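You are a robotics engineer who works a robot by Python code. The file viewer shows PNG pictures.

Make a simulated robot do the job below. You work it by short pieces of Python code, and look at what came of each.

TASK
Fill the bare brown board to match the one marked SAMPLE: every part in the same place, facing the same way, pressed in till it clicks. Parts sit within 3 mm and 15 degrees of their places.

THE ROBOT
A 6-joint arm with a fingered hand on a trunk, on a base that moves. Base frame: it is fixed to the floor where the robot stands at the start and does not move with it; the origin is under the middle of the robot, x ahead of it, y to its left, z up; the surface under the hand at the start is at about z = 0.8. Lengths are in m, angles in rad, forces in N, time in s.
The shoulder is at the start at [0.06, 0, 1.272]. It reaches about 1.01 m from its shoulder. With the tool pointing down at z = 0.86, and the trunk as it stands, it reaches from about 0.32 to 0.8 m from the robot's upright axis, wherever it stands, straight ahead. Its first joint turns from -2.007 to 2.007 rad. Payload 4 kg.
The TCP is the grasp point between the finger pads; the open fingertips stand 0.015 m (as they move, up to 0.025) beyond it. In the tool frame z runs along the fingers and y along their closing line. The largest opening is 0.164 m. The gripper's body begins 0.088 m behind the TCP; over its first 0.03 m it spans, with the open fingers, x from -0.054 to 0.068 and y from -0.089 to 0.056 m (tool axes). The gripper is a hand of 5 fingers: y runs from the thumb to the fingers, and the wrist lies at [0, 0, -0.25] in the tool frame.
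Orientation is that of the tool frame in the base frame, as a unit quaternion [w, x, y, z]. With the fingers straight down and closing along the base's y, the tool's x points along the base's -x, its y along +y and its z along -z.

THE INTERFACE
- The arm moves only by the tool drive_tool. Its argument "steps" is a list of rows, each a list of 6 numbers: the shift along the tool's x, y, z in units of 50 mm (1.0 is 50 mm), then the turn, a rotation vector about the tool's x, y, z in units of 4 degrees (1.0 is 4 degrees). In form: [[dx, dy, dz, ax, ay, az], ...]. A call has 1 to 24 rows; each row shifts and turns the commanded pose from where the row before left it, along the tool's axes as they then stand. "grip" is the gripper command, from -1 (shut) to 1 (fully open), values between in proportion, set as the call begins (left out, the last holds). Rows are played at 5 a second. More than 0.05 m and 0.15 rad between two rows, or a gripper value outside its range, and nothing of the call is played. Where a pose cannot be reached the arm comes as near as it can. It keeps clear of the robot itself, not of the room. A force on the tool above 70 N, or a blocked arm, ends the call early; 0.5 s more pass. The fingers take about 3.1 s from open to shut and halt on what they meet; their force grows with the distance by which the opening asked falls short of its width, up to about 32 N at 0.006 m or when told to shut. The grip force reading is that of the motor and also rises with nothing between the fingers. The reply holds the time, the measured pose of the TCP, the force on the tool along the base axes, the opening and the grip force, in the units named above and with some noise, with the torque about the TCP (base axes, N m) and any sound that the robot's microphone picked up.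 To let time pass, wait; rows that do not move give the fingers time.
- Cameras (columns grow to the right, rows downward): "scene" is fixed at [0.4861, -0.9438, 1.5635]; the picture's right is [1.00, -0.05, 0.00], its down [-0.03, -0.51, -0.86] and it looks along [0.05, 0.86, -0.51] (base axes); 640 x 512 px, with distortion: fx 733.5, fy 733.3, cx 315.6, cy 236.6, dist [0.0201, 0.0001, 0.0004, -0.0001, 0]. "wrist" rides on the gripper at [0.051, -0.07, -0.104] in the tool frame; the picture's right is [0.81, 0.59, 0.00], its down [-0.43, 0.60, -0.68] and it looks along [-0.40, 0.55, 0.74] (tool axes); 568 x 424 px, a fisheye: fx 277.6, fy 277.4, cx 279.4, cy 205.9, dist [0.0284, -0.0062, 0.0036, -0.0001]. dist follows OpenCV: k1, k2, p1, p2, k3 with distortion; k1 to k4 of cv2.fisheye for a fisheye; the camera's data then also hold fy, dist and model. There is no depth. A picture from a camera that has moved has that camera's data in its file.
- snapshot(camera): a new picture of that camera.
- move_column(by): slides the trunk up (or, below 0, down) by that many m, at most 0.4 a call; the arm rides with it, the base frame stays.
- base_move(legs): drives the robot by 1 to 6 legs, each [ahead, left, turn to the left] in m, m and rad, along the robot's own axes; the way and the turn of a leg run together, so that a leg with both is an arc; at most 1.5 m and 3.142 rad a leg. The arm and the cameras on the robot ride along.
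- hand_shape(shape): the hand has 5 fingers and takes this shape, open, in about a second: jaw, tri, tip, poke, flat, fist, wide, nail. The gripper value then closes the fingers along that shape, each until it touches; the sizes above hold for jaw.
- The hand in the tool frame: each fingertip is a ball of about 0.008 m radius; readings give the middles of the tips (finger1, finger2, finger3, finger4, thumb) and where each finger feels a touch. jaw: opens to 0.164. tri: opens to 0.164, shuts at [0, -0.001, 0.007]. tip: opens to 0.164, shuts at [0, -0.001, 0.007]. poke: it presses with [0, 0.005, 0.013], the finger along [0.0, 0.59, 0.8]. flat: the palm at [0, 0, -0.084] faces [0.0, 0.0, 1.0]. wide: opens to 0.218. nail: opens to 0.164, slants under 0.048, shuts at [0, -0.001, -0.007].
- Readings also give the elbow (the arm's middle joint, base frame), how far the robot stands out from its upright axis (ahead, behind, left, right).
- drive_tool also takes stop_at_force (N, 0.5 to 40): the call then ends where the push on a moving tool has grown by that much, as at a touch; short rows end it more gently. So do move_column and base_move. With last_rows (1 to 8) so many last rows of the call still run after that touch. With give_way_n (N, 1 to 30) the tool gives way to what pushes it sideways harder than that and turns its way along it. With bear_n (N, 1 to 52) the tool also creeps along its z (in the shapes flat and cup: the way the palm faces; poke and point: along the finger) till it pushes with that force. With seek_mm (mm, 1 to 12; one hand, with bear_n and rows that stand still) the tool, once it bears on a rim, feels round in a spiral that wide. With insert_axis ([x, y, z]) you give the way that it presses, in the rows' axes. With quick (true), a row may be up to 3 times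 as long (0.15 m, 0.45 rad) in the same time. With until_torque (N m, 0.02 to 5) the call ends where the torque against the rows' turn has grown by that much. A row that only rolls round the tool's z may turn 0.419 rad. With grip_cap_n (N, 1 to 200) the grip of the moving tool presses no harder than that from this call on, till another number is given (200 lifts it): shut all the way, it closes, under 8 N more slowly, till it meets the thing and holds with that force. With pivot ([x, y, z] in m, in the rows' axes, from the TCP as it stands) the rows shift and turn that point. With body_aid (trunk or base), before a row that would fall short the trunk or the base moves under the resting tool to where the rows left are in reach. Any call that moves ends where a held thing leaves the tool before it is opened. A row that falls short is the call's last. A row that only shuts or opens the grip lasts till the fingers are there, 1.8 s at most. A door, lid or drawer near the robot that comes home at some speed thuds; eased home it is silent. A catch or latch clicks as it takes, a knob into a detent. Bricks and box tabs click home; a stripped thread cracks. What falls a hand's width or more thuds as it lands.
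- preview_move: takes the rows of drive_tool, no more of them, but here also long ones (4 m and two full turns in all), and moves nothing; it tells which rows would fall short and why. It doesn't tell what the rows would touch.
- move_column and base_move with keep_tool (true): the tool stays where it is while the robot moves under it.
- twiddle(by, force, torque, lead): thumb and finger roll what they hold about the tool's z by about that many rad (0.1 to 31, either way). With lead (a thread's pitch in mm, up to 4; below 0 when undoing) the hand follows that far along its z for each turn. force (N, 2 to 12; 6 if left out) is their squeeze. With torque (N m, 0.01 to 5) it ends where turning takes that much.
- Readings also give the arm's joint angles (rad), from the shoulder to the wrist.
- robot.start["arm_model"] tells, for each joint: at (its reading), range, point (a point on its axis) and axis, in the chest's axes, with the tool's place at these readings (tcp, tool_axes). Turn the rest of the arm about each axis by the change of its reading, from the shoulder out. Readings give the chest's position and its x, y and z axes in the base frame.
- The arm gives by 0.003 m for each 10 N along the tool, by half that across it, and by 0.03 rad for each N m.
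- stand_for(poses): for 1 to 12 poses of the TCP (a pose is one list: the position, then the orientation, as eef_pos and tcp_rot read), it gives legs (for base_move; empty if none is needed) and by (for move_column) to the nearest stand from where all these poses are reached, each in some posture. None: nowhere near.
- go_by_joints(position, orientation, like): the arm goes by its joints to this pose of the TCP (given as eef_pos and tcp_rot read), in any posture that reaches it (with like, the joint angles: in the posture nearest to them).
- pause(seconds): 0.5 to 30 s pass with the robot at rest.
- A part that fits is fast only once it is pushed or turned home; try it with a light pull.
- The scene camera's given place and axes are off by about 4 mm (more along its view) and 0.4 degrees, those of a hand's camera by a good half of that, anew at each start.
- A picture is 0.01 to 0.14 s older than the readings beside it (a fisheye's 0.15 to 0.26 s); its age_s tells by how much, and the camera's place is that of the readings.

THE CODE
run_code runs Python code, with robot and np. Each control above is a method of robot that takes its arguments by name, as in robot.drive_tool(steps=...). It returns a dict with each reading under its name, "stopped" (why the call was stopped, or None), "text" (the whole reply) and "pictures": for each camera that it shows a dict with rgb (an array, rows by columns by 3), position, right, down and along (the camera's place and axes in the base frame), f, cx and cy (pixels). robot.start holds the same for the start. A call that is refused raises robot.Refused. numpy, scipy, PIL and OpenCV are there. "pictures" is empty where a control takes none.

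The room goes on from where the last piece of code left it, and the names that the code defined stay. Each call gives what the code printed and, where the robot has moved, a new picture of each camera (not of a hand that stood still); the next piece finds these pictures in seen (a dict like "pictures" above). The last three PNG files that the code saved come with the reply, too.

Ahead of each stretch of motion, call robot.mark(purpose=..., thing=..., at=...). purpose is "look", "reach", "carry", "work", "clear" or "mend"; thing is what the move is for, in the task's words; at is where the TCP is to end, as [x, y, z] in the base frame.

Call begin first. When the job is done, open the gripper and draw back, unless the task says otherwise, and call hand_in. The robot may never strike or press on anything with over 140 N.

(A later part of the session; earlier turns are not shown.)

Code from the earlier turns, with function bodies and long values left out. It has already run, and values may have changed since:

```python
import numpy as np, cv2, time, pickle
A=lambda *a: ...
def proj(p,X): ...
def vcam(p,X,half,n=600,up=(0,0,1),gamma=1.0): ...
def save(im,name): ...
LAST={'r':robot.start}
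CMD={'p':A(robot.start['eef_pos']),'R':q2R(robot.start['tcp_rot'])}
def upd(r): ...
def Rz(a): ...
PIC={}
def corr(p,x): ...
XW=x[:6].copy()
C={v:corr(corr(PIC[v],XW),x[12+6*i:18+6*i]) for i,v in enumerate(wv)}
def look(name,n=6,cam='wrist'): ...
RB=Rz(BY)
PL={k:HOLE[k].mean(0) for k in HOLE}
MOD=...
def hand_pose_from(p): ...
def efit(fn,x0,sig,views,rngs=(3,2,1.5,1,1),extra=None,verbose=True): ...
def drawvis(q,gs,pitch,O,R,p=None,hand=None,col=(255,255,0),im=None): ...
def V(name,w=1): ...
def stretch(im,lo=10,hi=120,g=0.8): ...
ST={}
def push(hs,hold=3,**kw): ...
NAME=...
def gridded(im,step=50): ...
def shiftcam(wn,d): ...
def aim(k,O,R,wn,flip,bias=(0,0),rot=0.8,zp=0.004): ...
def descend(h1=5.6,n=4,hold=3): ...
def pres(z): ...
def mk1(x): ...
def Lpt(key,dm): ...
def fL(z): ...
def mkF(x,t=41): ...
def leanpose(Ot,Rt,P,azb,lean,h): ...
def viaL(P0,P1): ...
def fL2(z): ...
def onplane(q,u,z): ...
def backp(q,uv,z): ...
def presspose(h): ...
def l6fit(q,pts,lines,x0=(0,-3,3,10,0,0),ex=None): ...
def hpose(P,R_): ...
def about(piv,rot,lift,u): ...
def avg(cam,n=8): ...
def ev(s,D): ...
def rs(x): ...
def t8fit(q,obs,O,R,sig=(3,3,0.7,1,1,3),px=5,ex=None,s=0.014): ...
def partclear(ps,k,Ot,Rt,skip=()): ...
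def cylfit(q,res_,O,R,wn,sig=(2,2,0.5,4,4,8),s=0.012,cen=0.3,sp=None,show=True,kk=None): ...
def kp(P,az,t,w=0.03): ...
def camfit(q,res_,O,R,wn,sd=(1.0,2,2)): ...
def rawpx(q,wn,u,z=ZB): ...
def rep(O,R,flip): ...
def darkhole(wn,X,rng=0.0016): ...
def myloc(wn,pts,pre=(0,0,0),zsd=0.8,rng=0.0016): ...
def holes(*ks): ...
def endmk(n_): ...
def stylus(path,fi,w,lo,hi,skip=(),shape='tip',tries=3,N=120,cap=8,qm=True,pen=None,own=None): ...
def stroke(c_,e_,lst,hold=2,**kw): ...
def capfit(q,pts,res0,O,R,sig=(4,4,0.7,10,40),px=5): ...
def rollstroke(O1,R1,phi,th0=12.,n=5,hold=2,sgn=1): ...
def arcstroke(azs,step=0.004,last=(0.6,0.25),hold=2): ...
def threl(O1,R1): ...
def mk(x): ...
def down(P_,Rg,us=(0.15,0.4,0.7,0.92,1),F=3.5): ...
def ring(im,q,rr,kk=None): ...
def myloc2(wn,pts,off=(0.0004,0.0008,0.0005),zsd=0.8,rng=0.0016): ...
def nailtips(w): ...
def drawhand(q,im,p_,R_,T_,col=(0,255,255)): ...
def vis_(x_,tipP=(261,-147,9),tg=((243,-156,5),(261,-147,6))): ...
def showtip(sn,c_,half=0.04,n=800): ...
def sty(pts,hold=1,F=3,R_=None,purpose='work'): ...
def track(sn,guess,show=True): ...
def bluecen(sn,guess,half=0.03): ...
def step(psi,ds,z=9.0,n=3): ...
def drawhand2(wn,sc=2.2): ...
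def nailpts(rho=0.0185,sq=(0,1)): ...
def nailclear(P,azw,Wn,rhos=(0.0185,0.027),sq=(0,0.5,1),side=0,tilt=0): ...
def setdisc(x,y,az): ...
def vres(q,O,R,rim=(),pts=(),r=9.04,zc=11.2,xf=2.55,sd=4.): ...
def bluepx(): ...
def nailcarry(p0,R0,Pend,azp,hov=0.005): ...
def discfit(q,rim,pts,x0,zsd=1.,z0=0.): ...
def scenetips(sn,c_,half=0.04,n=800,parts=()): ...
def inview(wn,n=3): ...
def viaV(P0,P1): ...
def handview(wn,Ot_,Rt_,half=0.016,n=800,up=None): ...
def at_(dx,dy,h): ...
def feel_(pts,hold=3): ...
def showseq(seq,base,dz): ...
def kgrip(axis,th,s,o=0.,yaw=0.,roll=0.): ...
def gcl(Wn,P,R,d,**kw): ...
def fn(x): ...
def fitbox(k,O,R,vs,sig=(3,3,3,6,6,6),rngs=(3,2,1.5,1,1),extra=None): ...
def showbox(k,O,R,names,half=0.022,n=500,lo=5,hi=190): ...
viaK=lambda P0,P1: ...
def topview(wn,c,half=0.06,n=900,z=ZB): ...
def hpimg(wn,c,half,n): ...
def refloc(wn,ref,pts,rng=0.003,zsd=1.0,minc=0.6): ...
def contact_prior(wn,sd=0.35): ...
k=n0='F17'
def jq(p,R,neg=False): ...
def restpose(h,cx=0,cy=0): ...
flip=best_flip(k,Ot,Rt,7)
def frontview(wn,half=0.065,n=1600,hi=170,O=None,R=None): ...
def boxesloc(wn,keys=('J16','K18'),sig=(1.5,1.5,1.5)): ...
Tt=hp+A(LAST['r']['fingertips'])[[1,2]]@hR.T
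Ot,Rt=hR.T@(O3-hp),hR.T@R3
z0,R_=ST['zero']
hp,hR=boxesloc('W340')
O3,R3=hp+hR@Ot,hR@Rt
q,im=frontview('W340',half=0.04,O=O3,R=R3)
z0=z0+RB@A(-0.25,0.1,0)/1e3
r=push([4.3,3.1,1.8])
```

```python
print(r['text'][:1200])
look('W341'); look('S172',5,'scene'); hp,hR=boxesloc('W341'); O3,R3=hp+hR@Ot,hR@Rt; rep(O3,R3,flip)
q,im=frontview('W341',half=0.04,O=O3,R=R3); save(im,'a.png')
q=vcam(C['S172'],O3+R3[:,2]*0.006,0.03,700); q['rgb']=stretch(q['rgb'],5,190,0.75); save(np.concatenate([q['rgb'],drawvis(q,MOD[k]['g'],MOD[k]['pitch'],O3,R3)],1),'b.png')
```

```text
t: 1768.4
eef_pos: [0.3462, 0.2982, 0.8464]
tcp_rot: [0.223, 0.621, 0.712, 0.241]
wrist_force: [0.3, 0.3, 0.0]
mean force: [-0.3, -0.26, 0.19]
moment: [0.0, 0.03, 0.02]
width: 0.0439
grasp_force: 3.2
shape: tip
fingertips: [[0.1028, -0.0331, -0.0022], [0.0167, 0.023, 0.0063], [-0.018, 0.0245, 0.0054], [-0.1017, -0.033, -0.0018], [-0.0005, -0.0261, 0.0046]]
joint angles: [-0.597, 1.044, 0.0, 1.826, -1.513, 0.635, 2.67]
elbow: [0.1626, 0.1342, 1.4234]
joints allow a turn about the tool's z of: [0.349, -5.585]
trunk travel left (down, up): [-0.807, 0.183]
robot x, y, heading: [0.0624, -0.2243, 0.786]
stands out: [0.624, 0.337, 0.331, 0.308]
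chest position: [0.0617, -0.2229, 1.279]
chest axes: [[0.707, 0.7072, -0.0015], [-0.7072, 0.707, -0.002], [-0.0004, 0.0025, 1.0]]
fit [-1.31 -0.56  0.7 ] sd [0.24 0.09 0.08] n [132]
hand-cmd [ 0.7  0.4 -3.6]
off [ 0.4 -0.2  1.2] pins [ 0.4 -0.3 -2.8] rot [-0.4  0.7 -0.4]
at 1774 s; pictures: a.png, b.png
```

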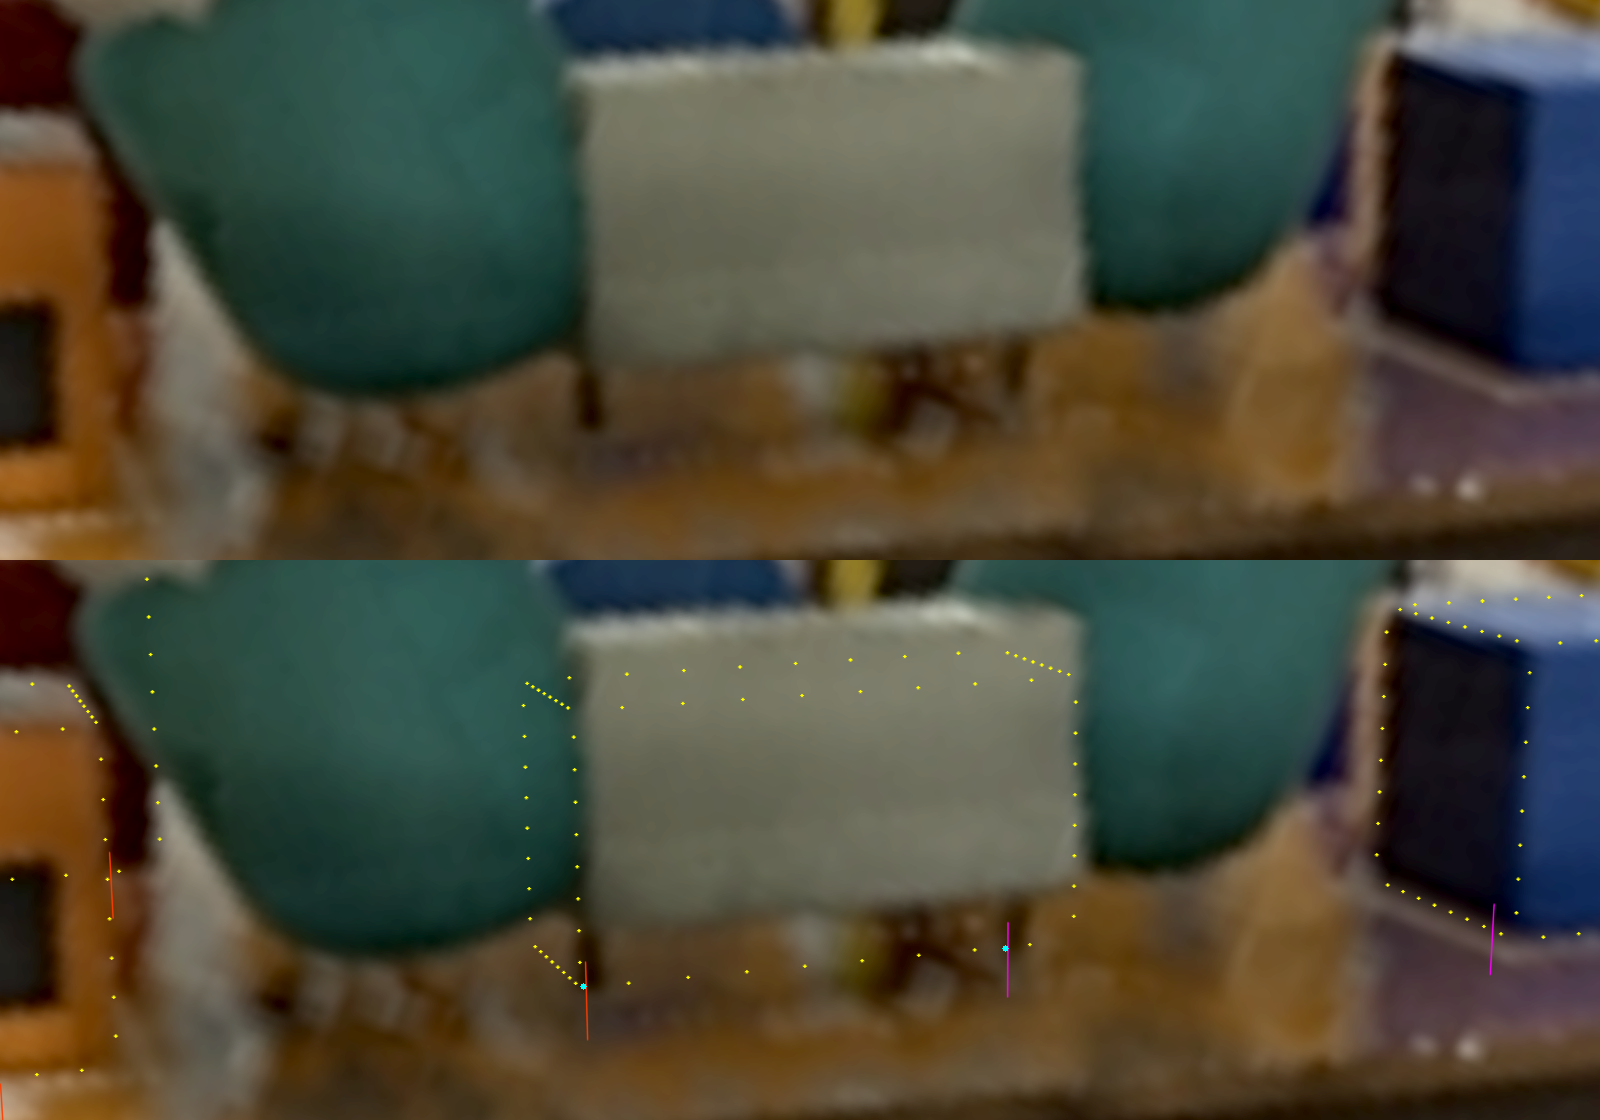

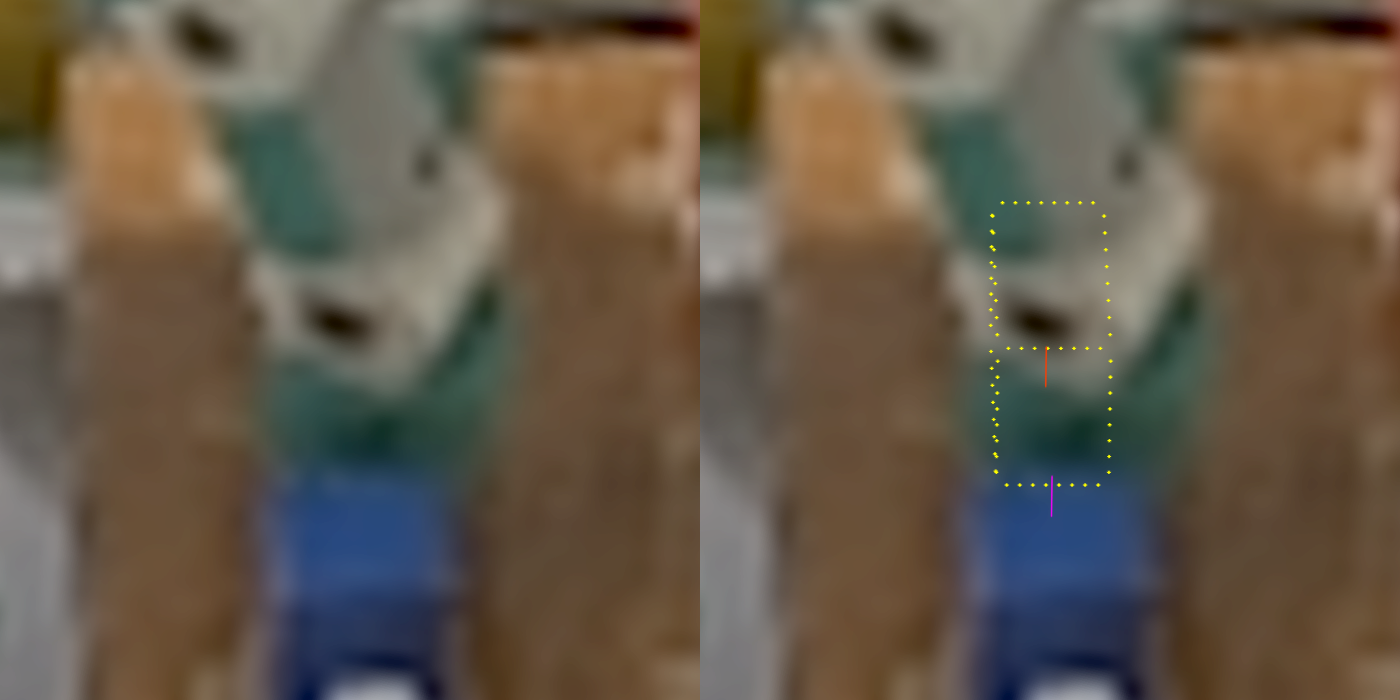

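```python
r=upd(robot.pause(seconds=0.8)); print(r['text'][:700])
look('W342'); hp,hR=boxesloc('W342'); O3,R3=hp+hR@Ot+A(0,0,0.003),hR@Rt
O4,R4=fitbox(k,O3,R3,[V('W342')],sig=(2,2,2,4,8,4)); rep(O4,R4,flip)
Tt=hp+A(LAST['r']['fingertips'])[[1,2]]@hR.T; print('tips in part',np.round((Tt-O4)@R4*1e3,1).tolist())
q,im=frontview('W342',half=0.032,O=O4,R=R4,hi=150); save(im,'a.png')
```

```text
t: 1776.5
eef_pos: [0.3462, 0.2981, 0.8465]
tcp_rot: [0.223, 0.621, 0.712, 0.241]
wrist_force: [0.3, 0.0, -0.4]
mean force: [0.17, 0.05, 0.56]
moment: [-0.02, 0.01, 0.0]
width: 0.0439
grasp_force: 3.3
shape: tip
fingertips: [[0.1028, -0.0331, -0.0022], [0.0167, 0.023, 0.0063], [-0.018, 0.0245, 0.0054], [-0.1017, -0.033, -0.0018], [-0.0005, -0.0261, 0.0046]]
joint angles: [-0.597, 1.044, 0.0, 1.827, -1.513, 0.635, 2.67]
elbow: [0.1626, 0.1342, 1.4234]
trunk travel left (down, up): [-0.807, 0.183]
robot x, y, heading: [0.0624, -0.2243, 0.786]
stands out: [0.624, 0.337, 0.331, 0.308]
chest position: [0.0617, -0.2229, 1.2791]
chest axes: [[0.707, 0.7072, -0.0015], [-0.7072, 0.707, -0.002], [-0.0
fit [-1.3  -0.56  0.73] sd [0.24 0.09 0.08] n [132]
hand-cmd [ 0.8  0.4 -3.7]
fit [-1.26  0.14  0.04  0.17  2.14  3.43] sd [1.15 0.34 0.23 0.54 1.17 1.44] n [55]
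off [-1.   0.1  4.2] pins [-1.2  0.1  0.2] rot [-0.   2.8  3. ]
tips in part [[-1.8, -17.0, 5.1], [-0.8, 17.7, 7.3]]
at 1778 s; pictures: scene, wrist, a.png
```

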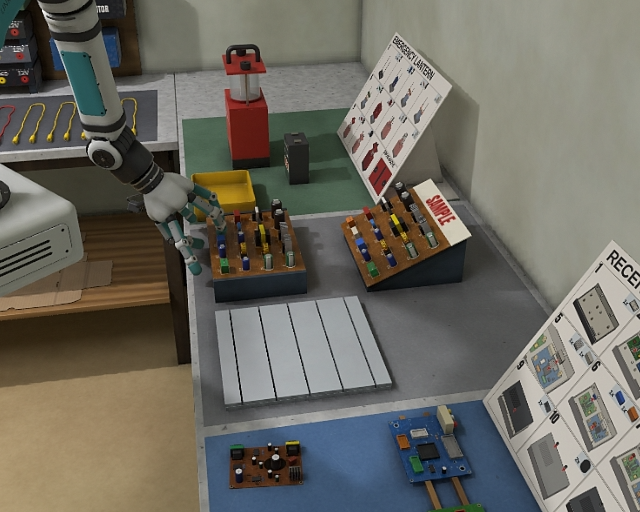

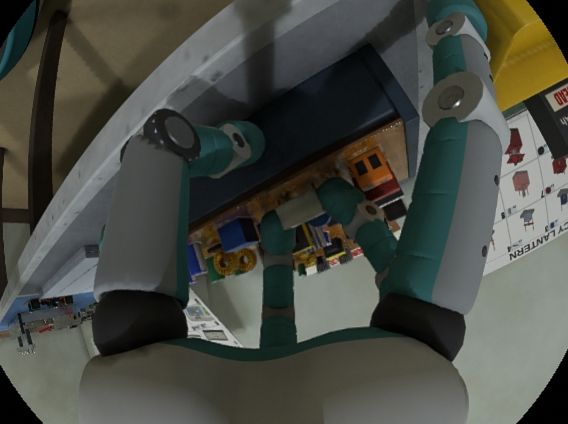

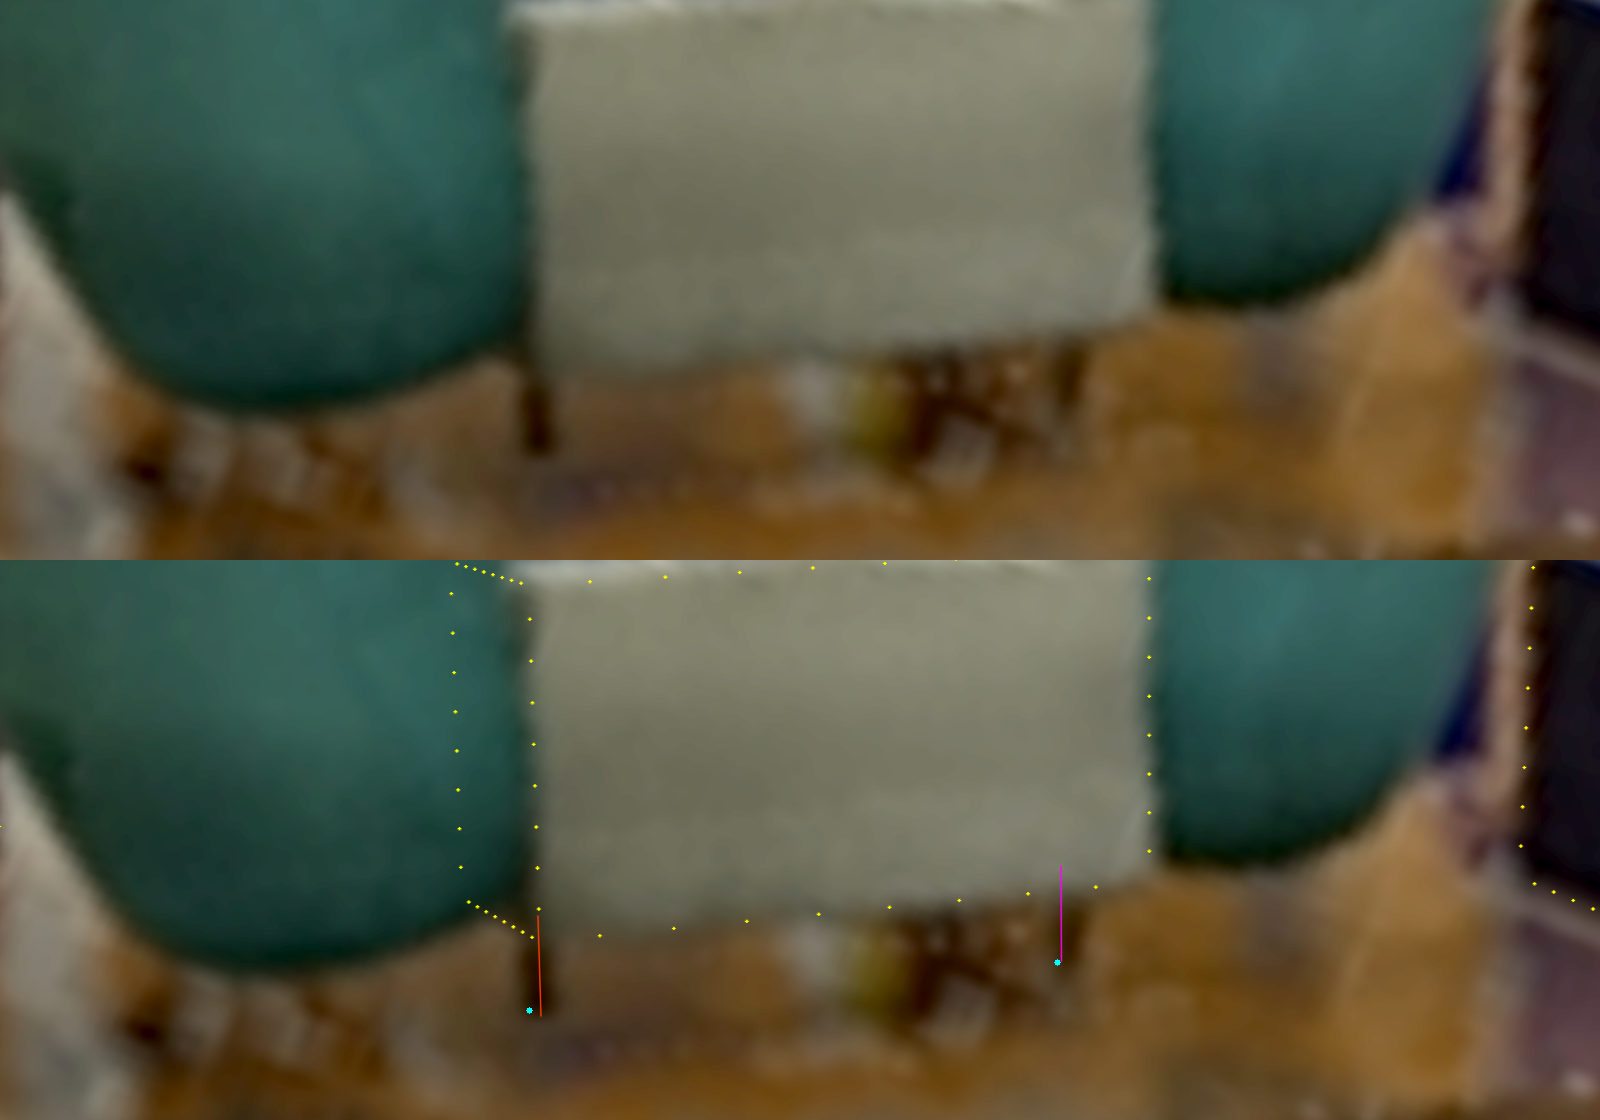

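```python
robot.mark(purpose='mend',thing=NAME[k],at=list(z0+A(0,0,0.005)))
r=push([3.2,4.6,5.0]); print(np.round(RB.T@A(r['mean force']),2),r.get('heard'),r.get('touch'),np.round(A(r['fingertips'])[[1,2,4]]*1e3,1).tolist())
look('W343'); hp,hR=boxesloc('W343')
O5,R5=fitbox(k,O4,R4,[V('W343')],sig=(2,2,2,4,8,4)); rep(O5,R5,flip)
Tt=hp+A(LAST['r']['fingertips'])[[1,2]]@hR.T; print('tips in part',np.round((Tt-O5)@R5*1e3,1).tolist())
q,im=frontview('W343',half=0.04,O=O5,R=R5,hi=150); save(im,'a.png')
```

```text
t 1780.4 p [0.3459 0.2971 0.8489] err [-1.1 -2.1 -2.8] rot [-0.3 -0.1 -0.3] F [0.34, 0.19, -0.31] w 0.0406 gf 3.9   {2: [11.5, 21.4, 6.2], 3: [-14.5, 22.9, 6.6]}
[ 0.36  0.15 -0.31] None [None, [0.0115, 0.0214, 0.0062], [-0.0145, 0.0229, 0.0066], None, None] [[17.7, 22.5, 6.4], [-16.1, 23.2, 5.6], [0.1, -23.5, 5.1]]
fit [-3.16  0.22  0.88] sd [0.26 0.11 0.08] n [121]
hand-cmd [ 1.7 -0.9 -4.3]
fit [-0.35 -0.95  1.28  0.6   0.88  0.99] sd [1.32 0.39 0.26 0.67 1.21 1.57] n [54]
off [-1.6 -0.7  5.5] pins [-1.8 -0.7  1.5] rot [0.7 3.6 4. ]
tips in part [[-3.2, -17.4, 5.9], [-1.1, 16.3, 7.9]]
at 1781 s; pictures: scene, wrist, a.png
```

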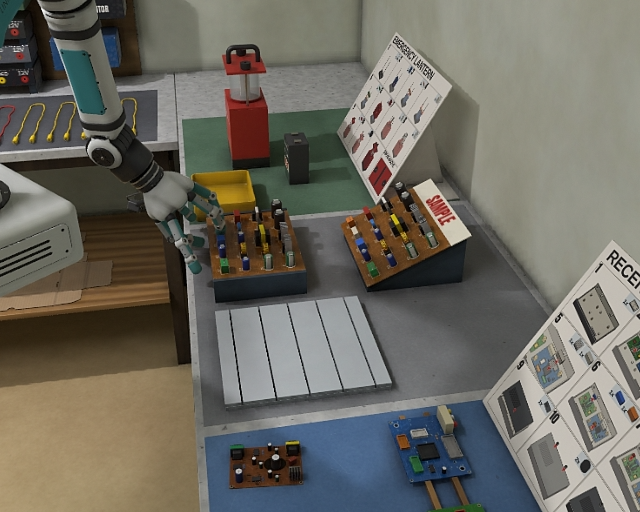

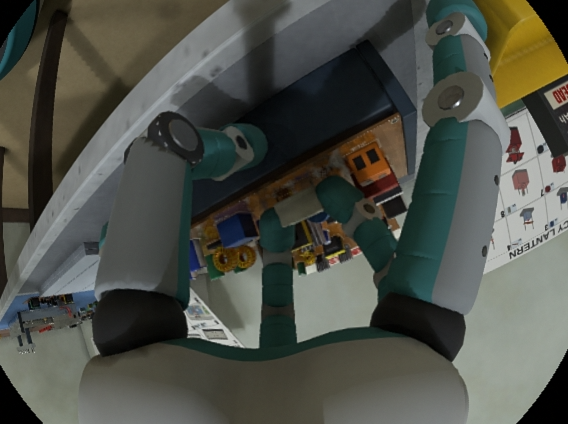

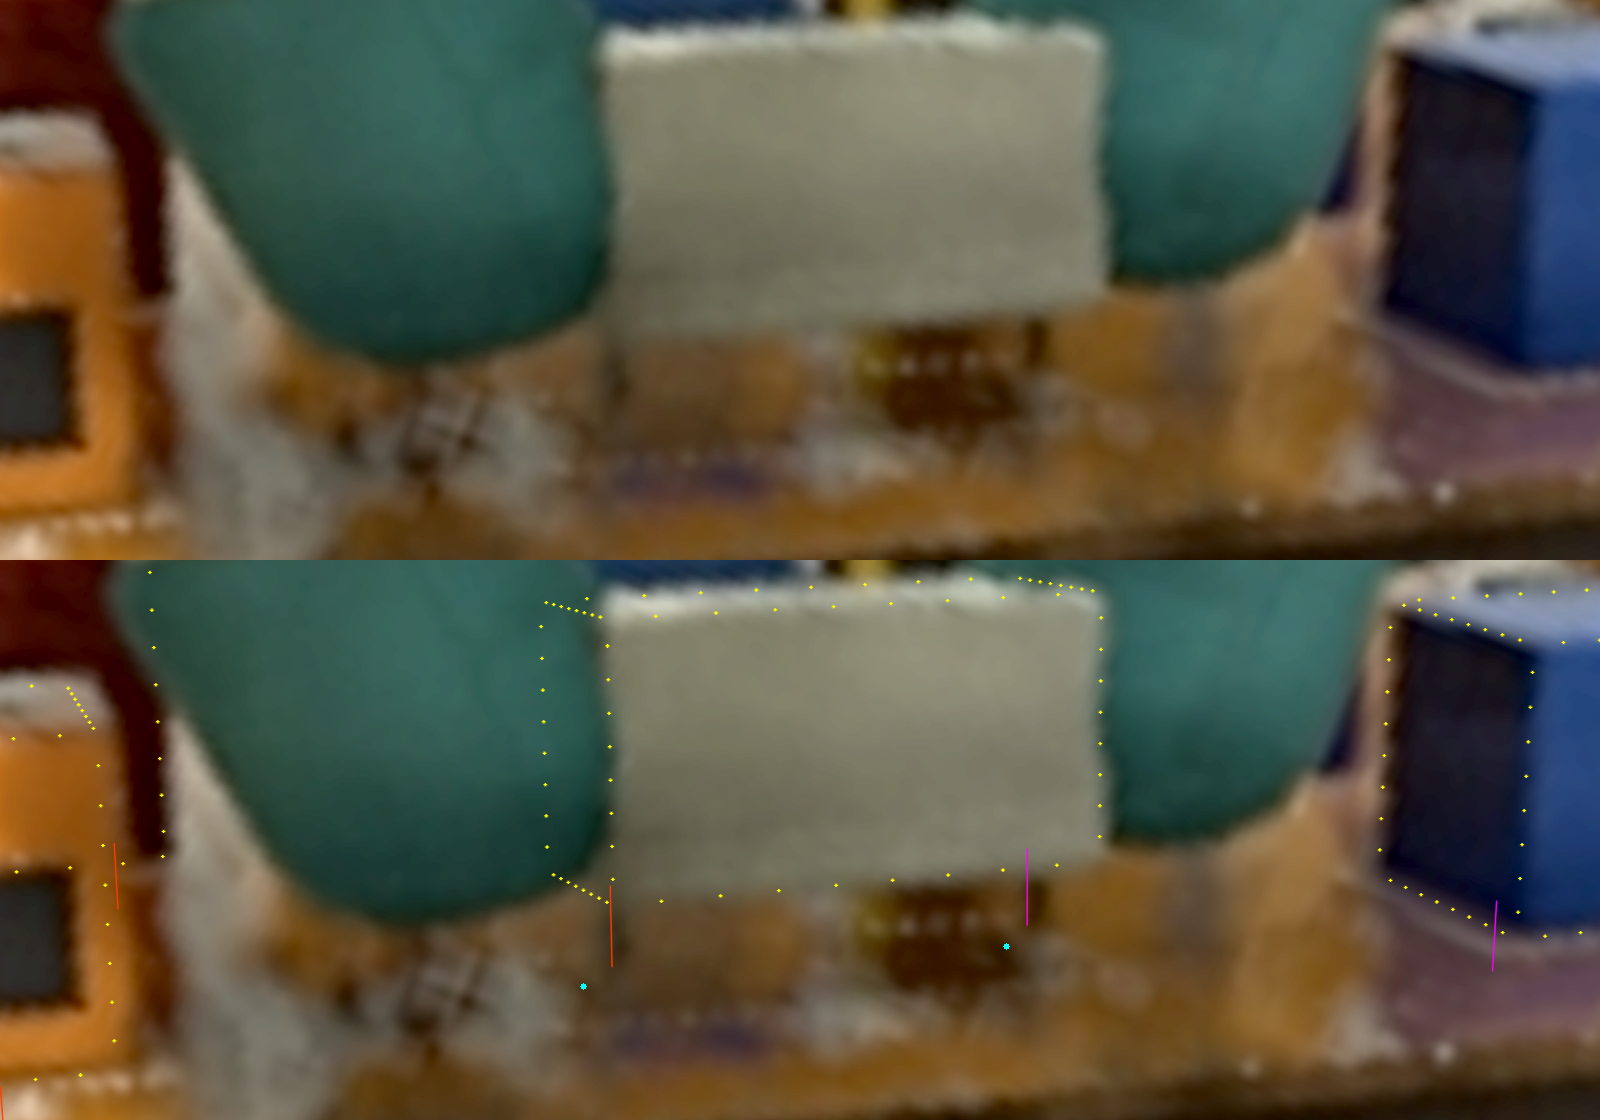

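```python
def boxesloc2(wn,pre,keys=('J16','K18')):
    C[wn]=corr(PIC[wn],XW); h_,_=hand_pose_from(C[wn]); shiftcam(wn,PIC[wn]['cmd'][0]+RB@A(pre)/1e3-h_); return boxesloc(wn,keys)
for pre in ((0.7,0.4,-3.6),(0,-0.6,-4),(0,-1.5,-4)): hp,hR=boxesloc2('W343',pre)
hp,hR=boxesloc2('W343',(0.3,-1,-4))
O5,R5=fitbox(k,O5,R5,[V('W343')],sig=(2,2,2,4,8,4),extra=contact_prior('W343',0.6)); rep(O5,R5,flip)
Tt=hp+A(LAST['r']['fingertips'])[[1,2]]@hR.T; print('tips in part',np.round((Tt-O5)@R5*1e3,1).tolist())
q=vcam(C['W343'],PL['F17']+A(0,0,0.004),0.065,1800); q['rgb']=stretch(q['rgb'],5,150,0.75); im=q['rgb'].copy()
for kk in ('J16','K18','C11'): im=drawvis(q,MOD[kk]['g'],MOD[kk]['pitch'],PL[kk],RB,im=im)
im=drawvis(q,MOD[k]['g'],MOD[k]['pitch'],O5,R5,im=im)
for X in holes('F17'):
    u=proj(q,X[None])[0]; cv2.circle(im,(int(u[0]),int(u[1])),3,(0,255,255),-1)
save(np.concatenate([q['rgb'][600:1150],im[600:1150]],0),'a.png')
```

```text
fit [0.26 0.33 0.39] sd [0.25 0.09 0.08] n [130]
hand-cmd [ 0.4  0.1 -4. ]
fit [-0.36 -0.69 -0.02] sd [0.26 0.09 0.08] n [130]
hand-cmd [ 0.4  0.1 -4. ]
fit [-1.78 -0.53  0.33] sd [0.26 0.11 0.08] n [122]
hand-cmd [ 1.8 -1.  -4.3]
fit [-1.56 -0.02  0.35] sd [0.25 0.1  0.08] n [122]
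hand-cmd [ 1.9 -1.  -4.3]
fit [-1.3   0.3   0.52  1.02  3.93  0.71] sd [0.92 0.26 0.19 0.61 1.32 1.25] n [55]
off [-3.3 -0.1  6.1] pins [-3.8  0.   2.1] rot [2.3 7.3 4.8]
tips in part [[-4.8, -16.7, 5.2], [-2.2, 16.9, 8.1]]
at 1781 s; pictures: a.png
```

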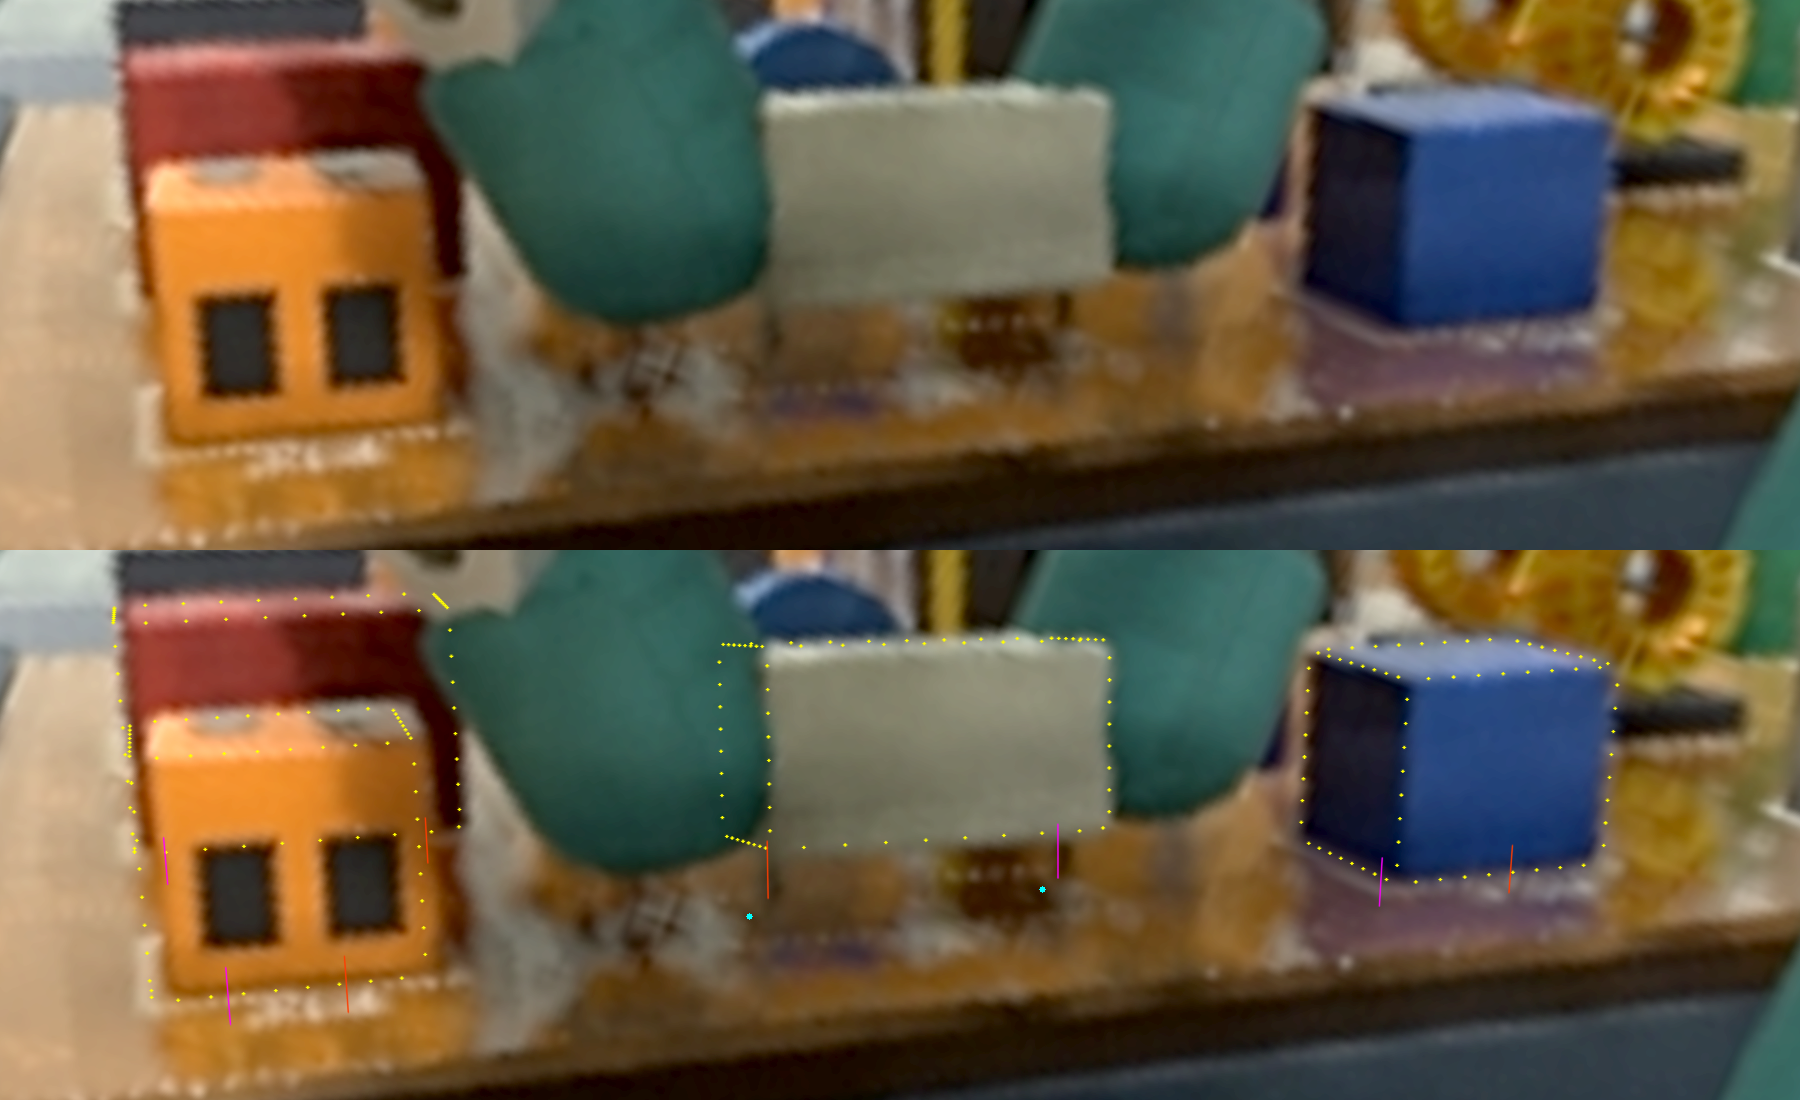

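```python
look('W344',10); hp,hR=boxesloc2('W344',(0.4,0.1,-4.0)); print(LAST['r']['t'])
Og=PL[k]+RB@A(0,-1,5.5)/1e3; Rg0=RB@Rz(flip)
O5,R5=fitbox(k,Og,Rg0,[V('W344')],sig=(1,1.5,1.5,2,2,1.5)); rep(O5,R5,flip)
Tt=hp+A(LAST['r']['fingertips'])[[1,2]]@hR.T; print('tips in part',np.round((Tt-O5)@R5*1e3,1).tolist())
q=vcam(C['W344'],PL['F17']+A(0,0,0.008),0.025,1600); q['rgb']=stretch(q['rgb'],20,130,0.8); im=drawvis(q,MOD[k]['g'],MOD[k]['pitch'],O5,R5)
for X in holes('F17'):
    u=proj(q,X[None])[0]; cv2.circle(im,(int(u[0]),int(u[1])),4,(0,255,255),-1)
save(np.concatenate([gridded(q['rgb'])[350:1200],im[350:1200]],0),'a.png')
```

```text
fit [-0.03  0.03 -0.01] sd [0.25 0.09 0.08] n [130]
hand-cmd [ 0.4  0.1 -4. ]
1780.4
fit [-0.04  0.08 -0.15  0.11  1.91  0.74] sd [0.83 0.26 0.17 0.55 1.08 1.13] n [56]
off [-0.2 -0.9  5.4] pins [-0.4 -0.9  1.4] rot [0.3 1.9 0.7]
tips in part [[0.3, -18.7, 6.3], [0.3, 15.0, 8.2]]
at 1781 s; pictures: a.png
```

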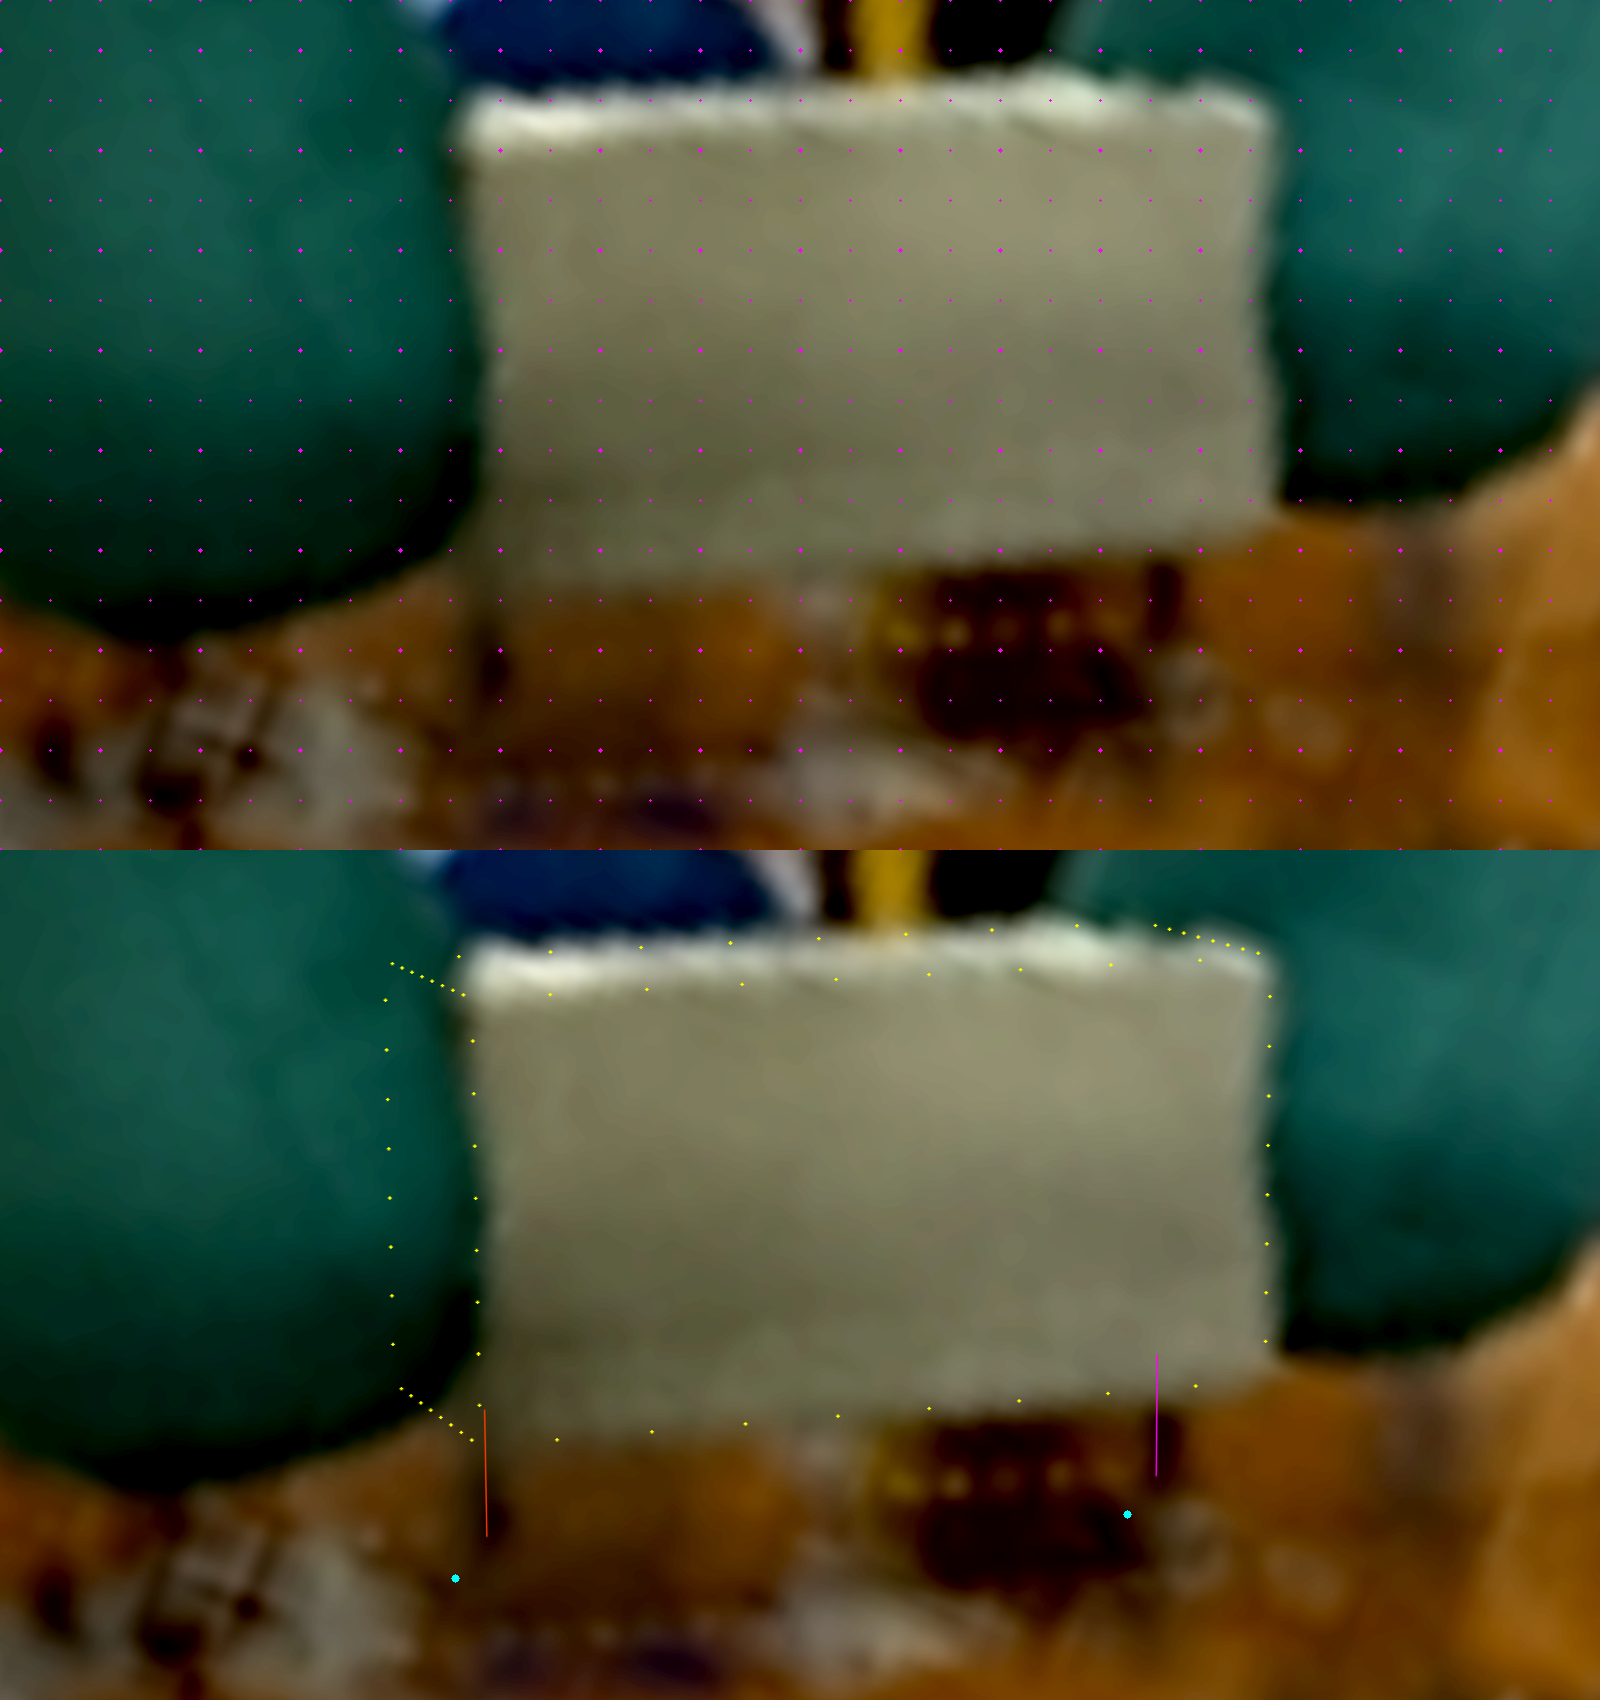

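```python
z0=z0+RB@A(0.5,1.0,0)/1e3; ST['zero']=(z0,R_); robot.mark(purpose='work',thing=NAME[k],at=list(z0))
r=push([5.0,4.2,3.3,2.7]); print(np.round(RB.T@A(r['mean force']),2),r.get('heard'),r.get('touch'),np.round(A(r['fingertips'])[[1,2,4]]*1e3,1).tolist())
def see(wn,pre=(0.5,0.4,-3.7),h=3.):
    look(wn,8); hp,hR=boxesloc2(wn,pre)
    O5,R5=fitbox(k,PL[k]+A(0,0,h/1e3),RB@Rz(flip),[V(wn)],sig=(1,1.5,1.5,2,2,1.5)); rep(O5,R5,flip)
    q=vcam(C[wn],PL['F17']+A(0,0,0.008),0.025,1600); q['rgb']=stretch(q['rgb'],20,130,0.8); im=drawvis(q,MOD[k]['g'],MOD[k]['pitch'],O5,R5)
    for X in holes('F17'):
        u=proj(q,X[None])[0]; cv2.circle(im,(int(u[0]),int(u[1])),4,(0,255,255),-1)
    save(np.concatenate([gridded(q['rgb'])[350:1200],im[350:1200]],0),'a.png'); return hp,hR,O5,R5
hp,hR,O5,R5=see('W345')
```

```text
t 1782.2 p [0.3469 0.299  0.8484] err [-0.4 -1.2 -1. ] rot [-0.3 -0.1 -0.3] F [0.07, 0.62, 0.78] w 0.0377 gf 3.0   {2: [12.9, 20.6, 6.3], 3: [-12.8, 20.2, 6.1]}
[0.14 0.61 0.78] None [None, [0.0129, 0.0206, 0.0063], [-0.0128, 0.0202, 0.0061], None, None] [[16.8, 20.5, 6.3], [-16.5, 21.2, 6.3], [-0.2, -22.4, 4.0]]
fit [-0.5   0.55 -0.51] sd [0.23 0.09 0.08] n [135]
hand-cmd [ 1.  -0.1 -3.2]
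fit [0.19 0.46 0.85 0.54 1.91 0.84] sd [0.84 0.27 0.18 0.59 1.06 1.2 ] n [54]
off [0.  0.5 3.9] pins [-0.1  0.6 -0.1] rot [0.8 1.8 0.8]
at 1782 s; pictures: scene, wrist, a.png
```

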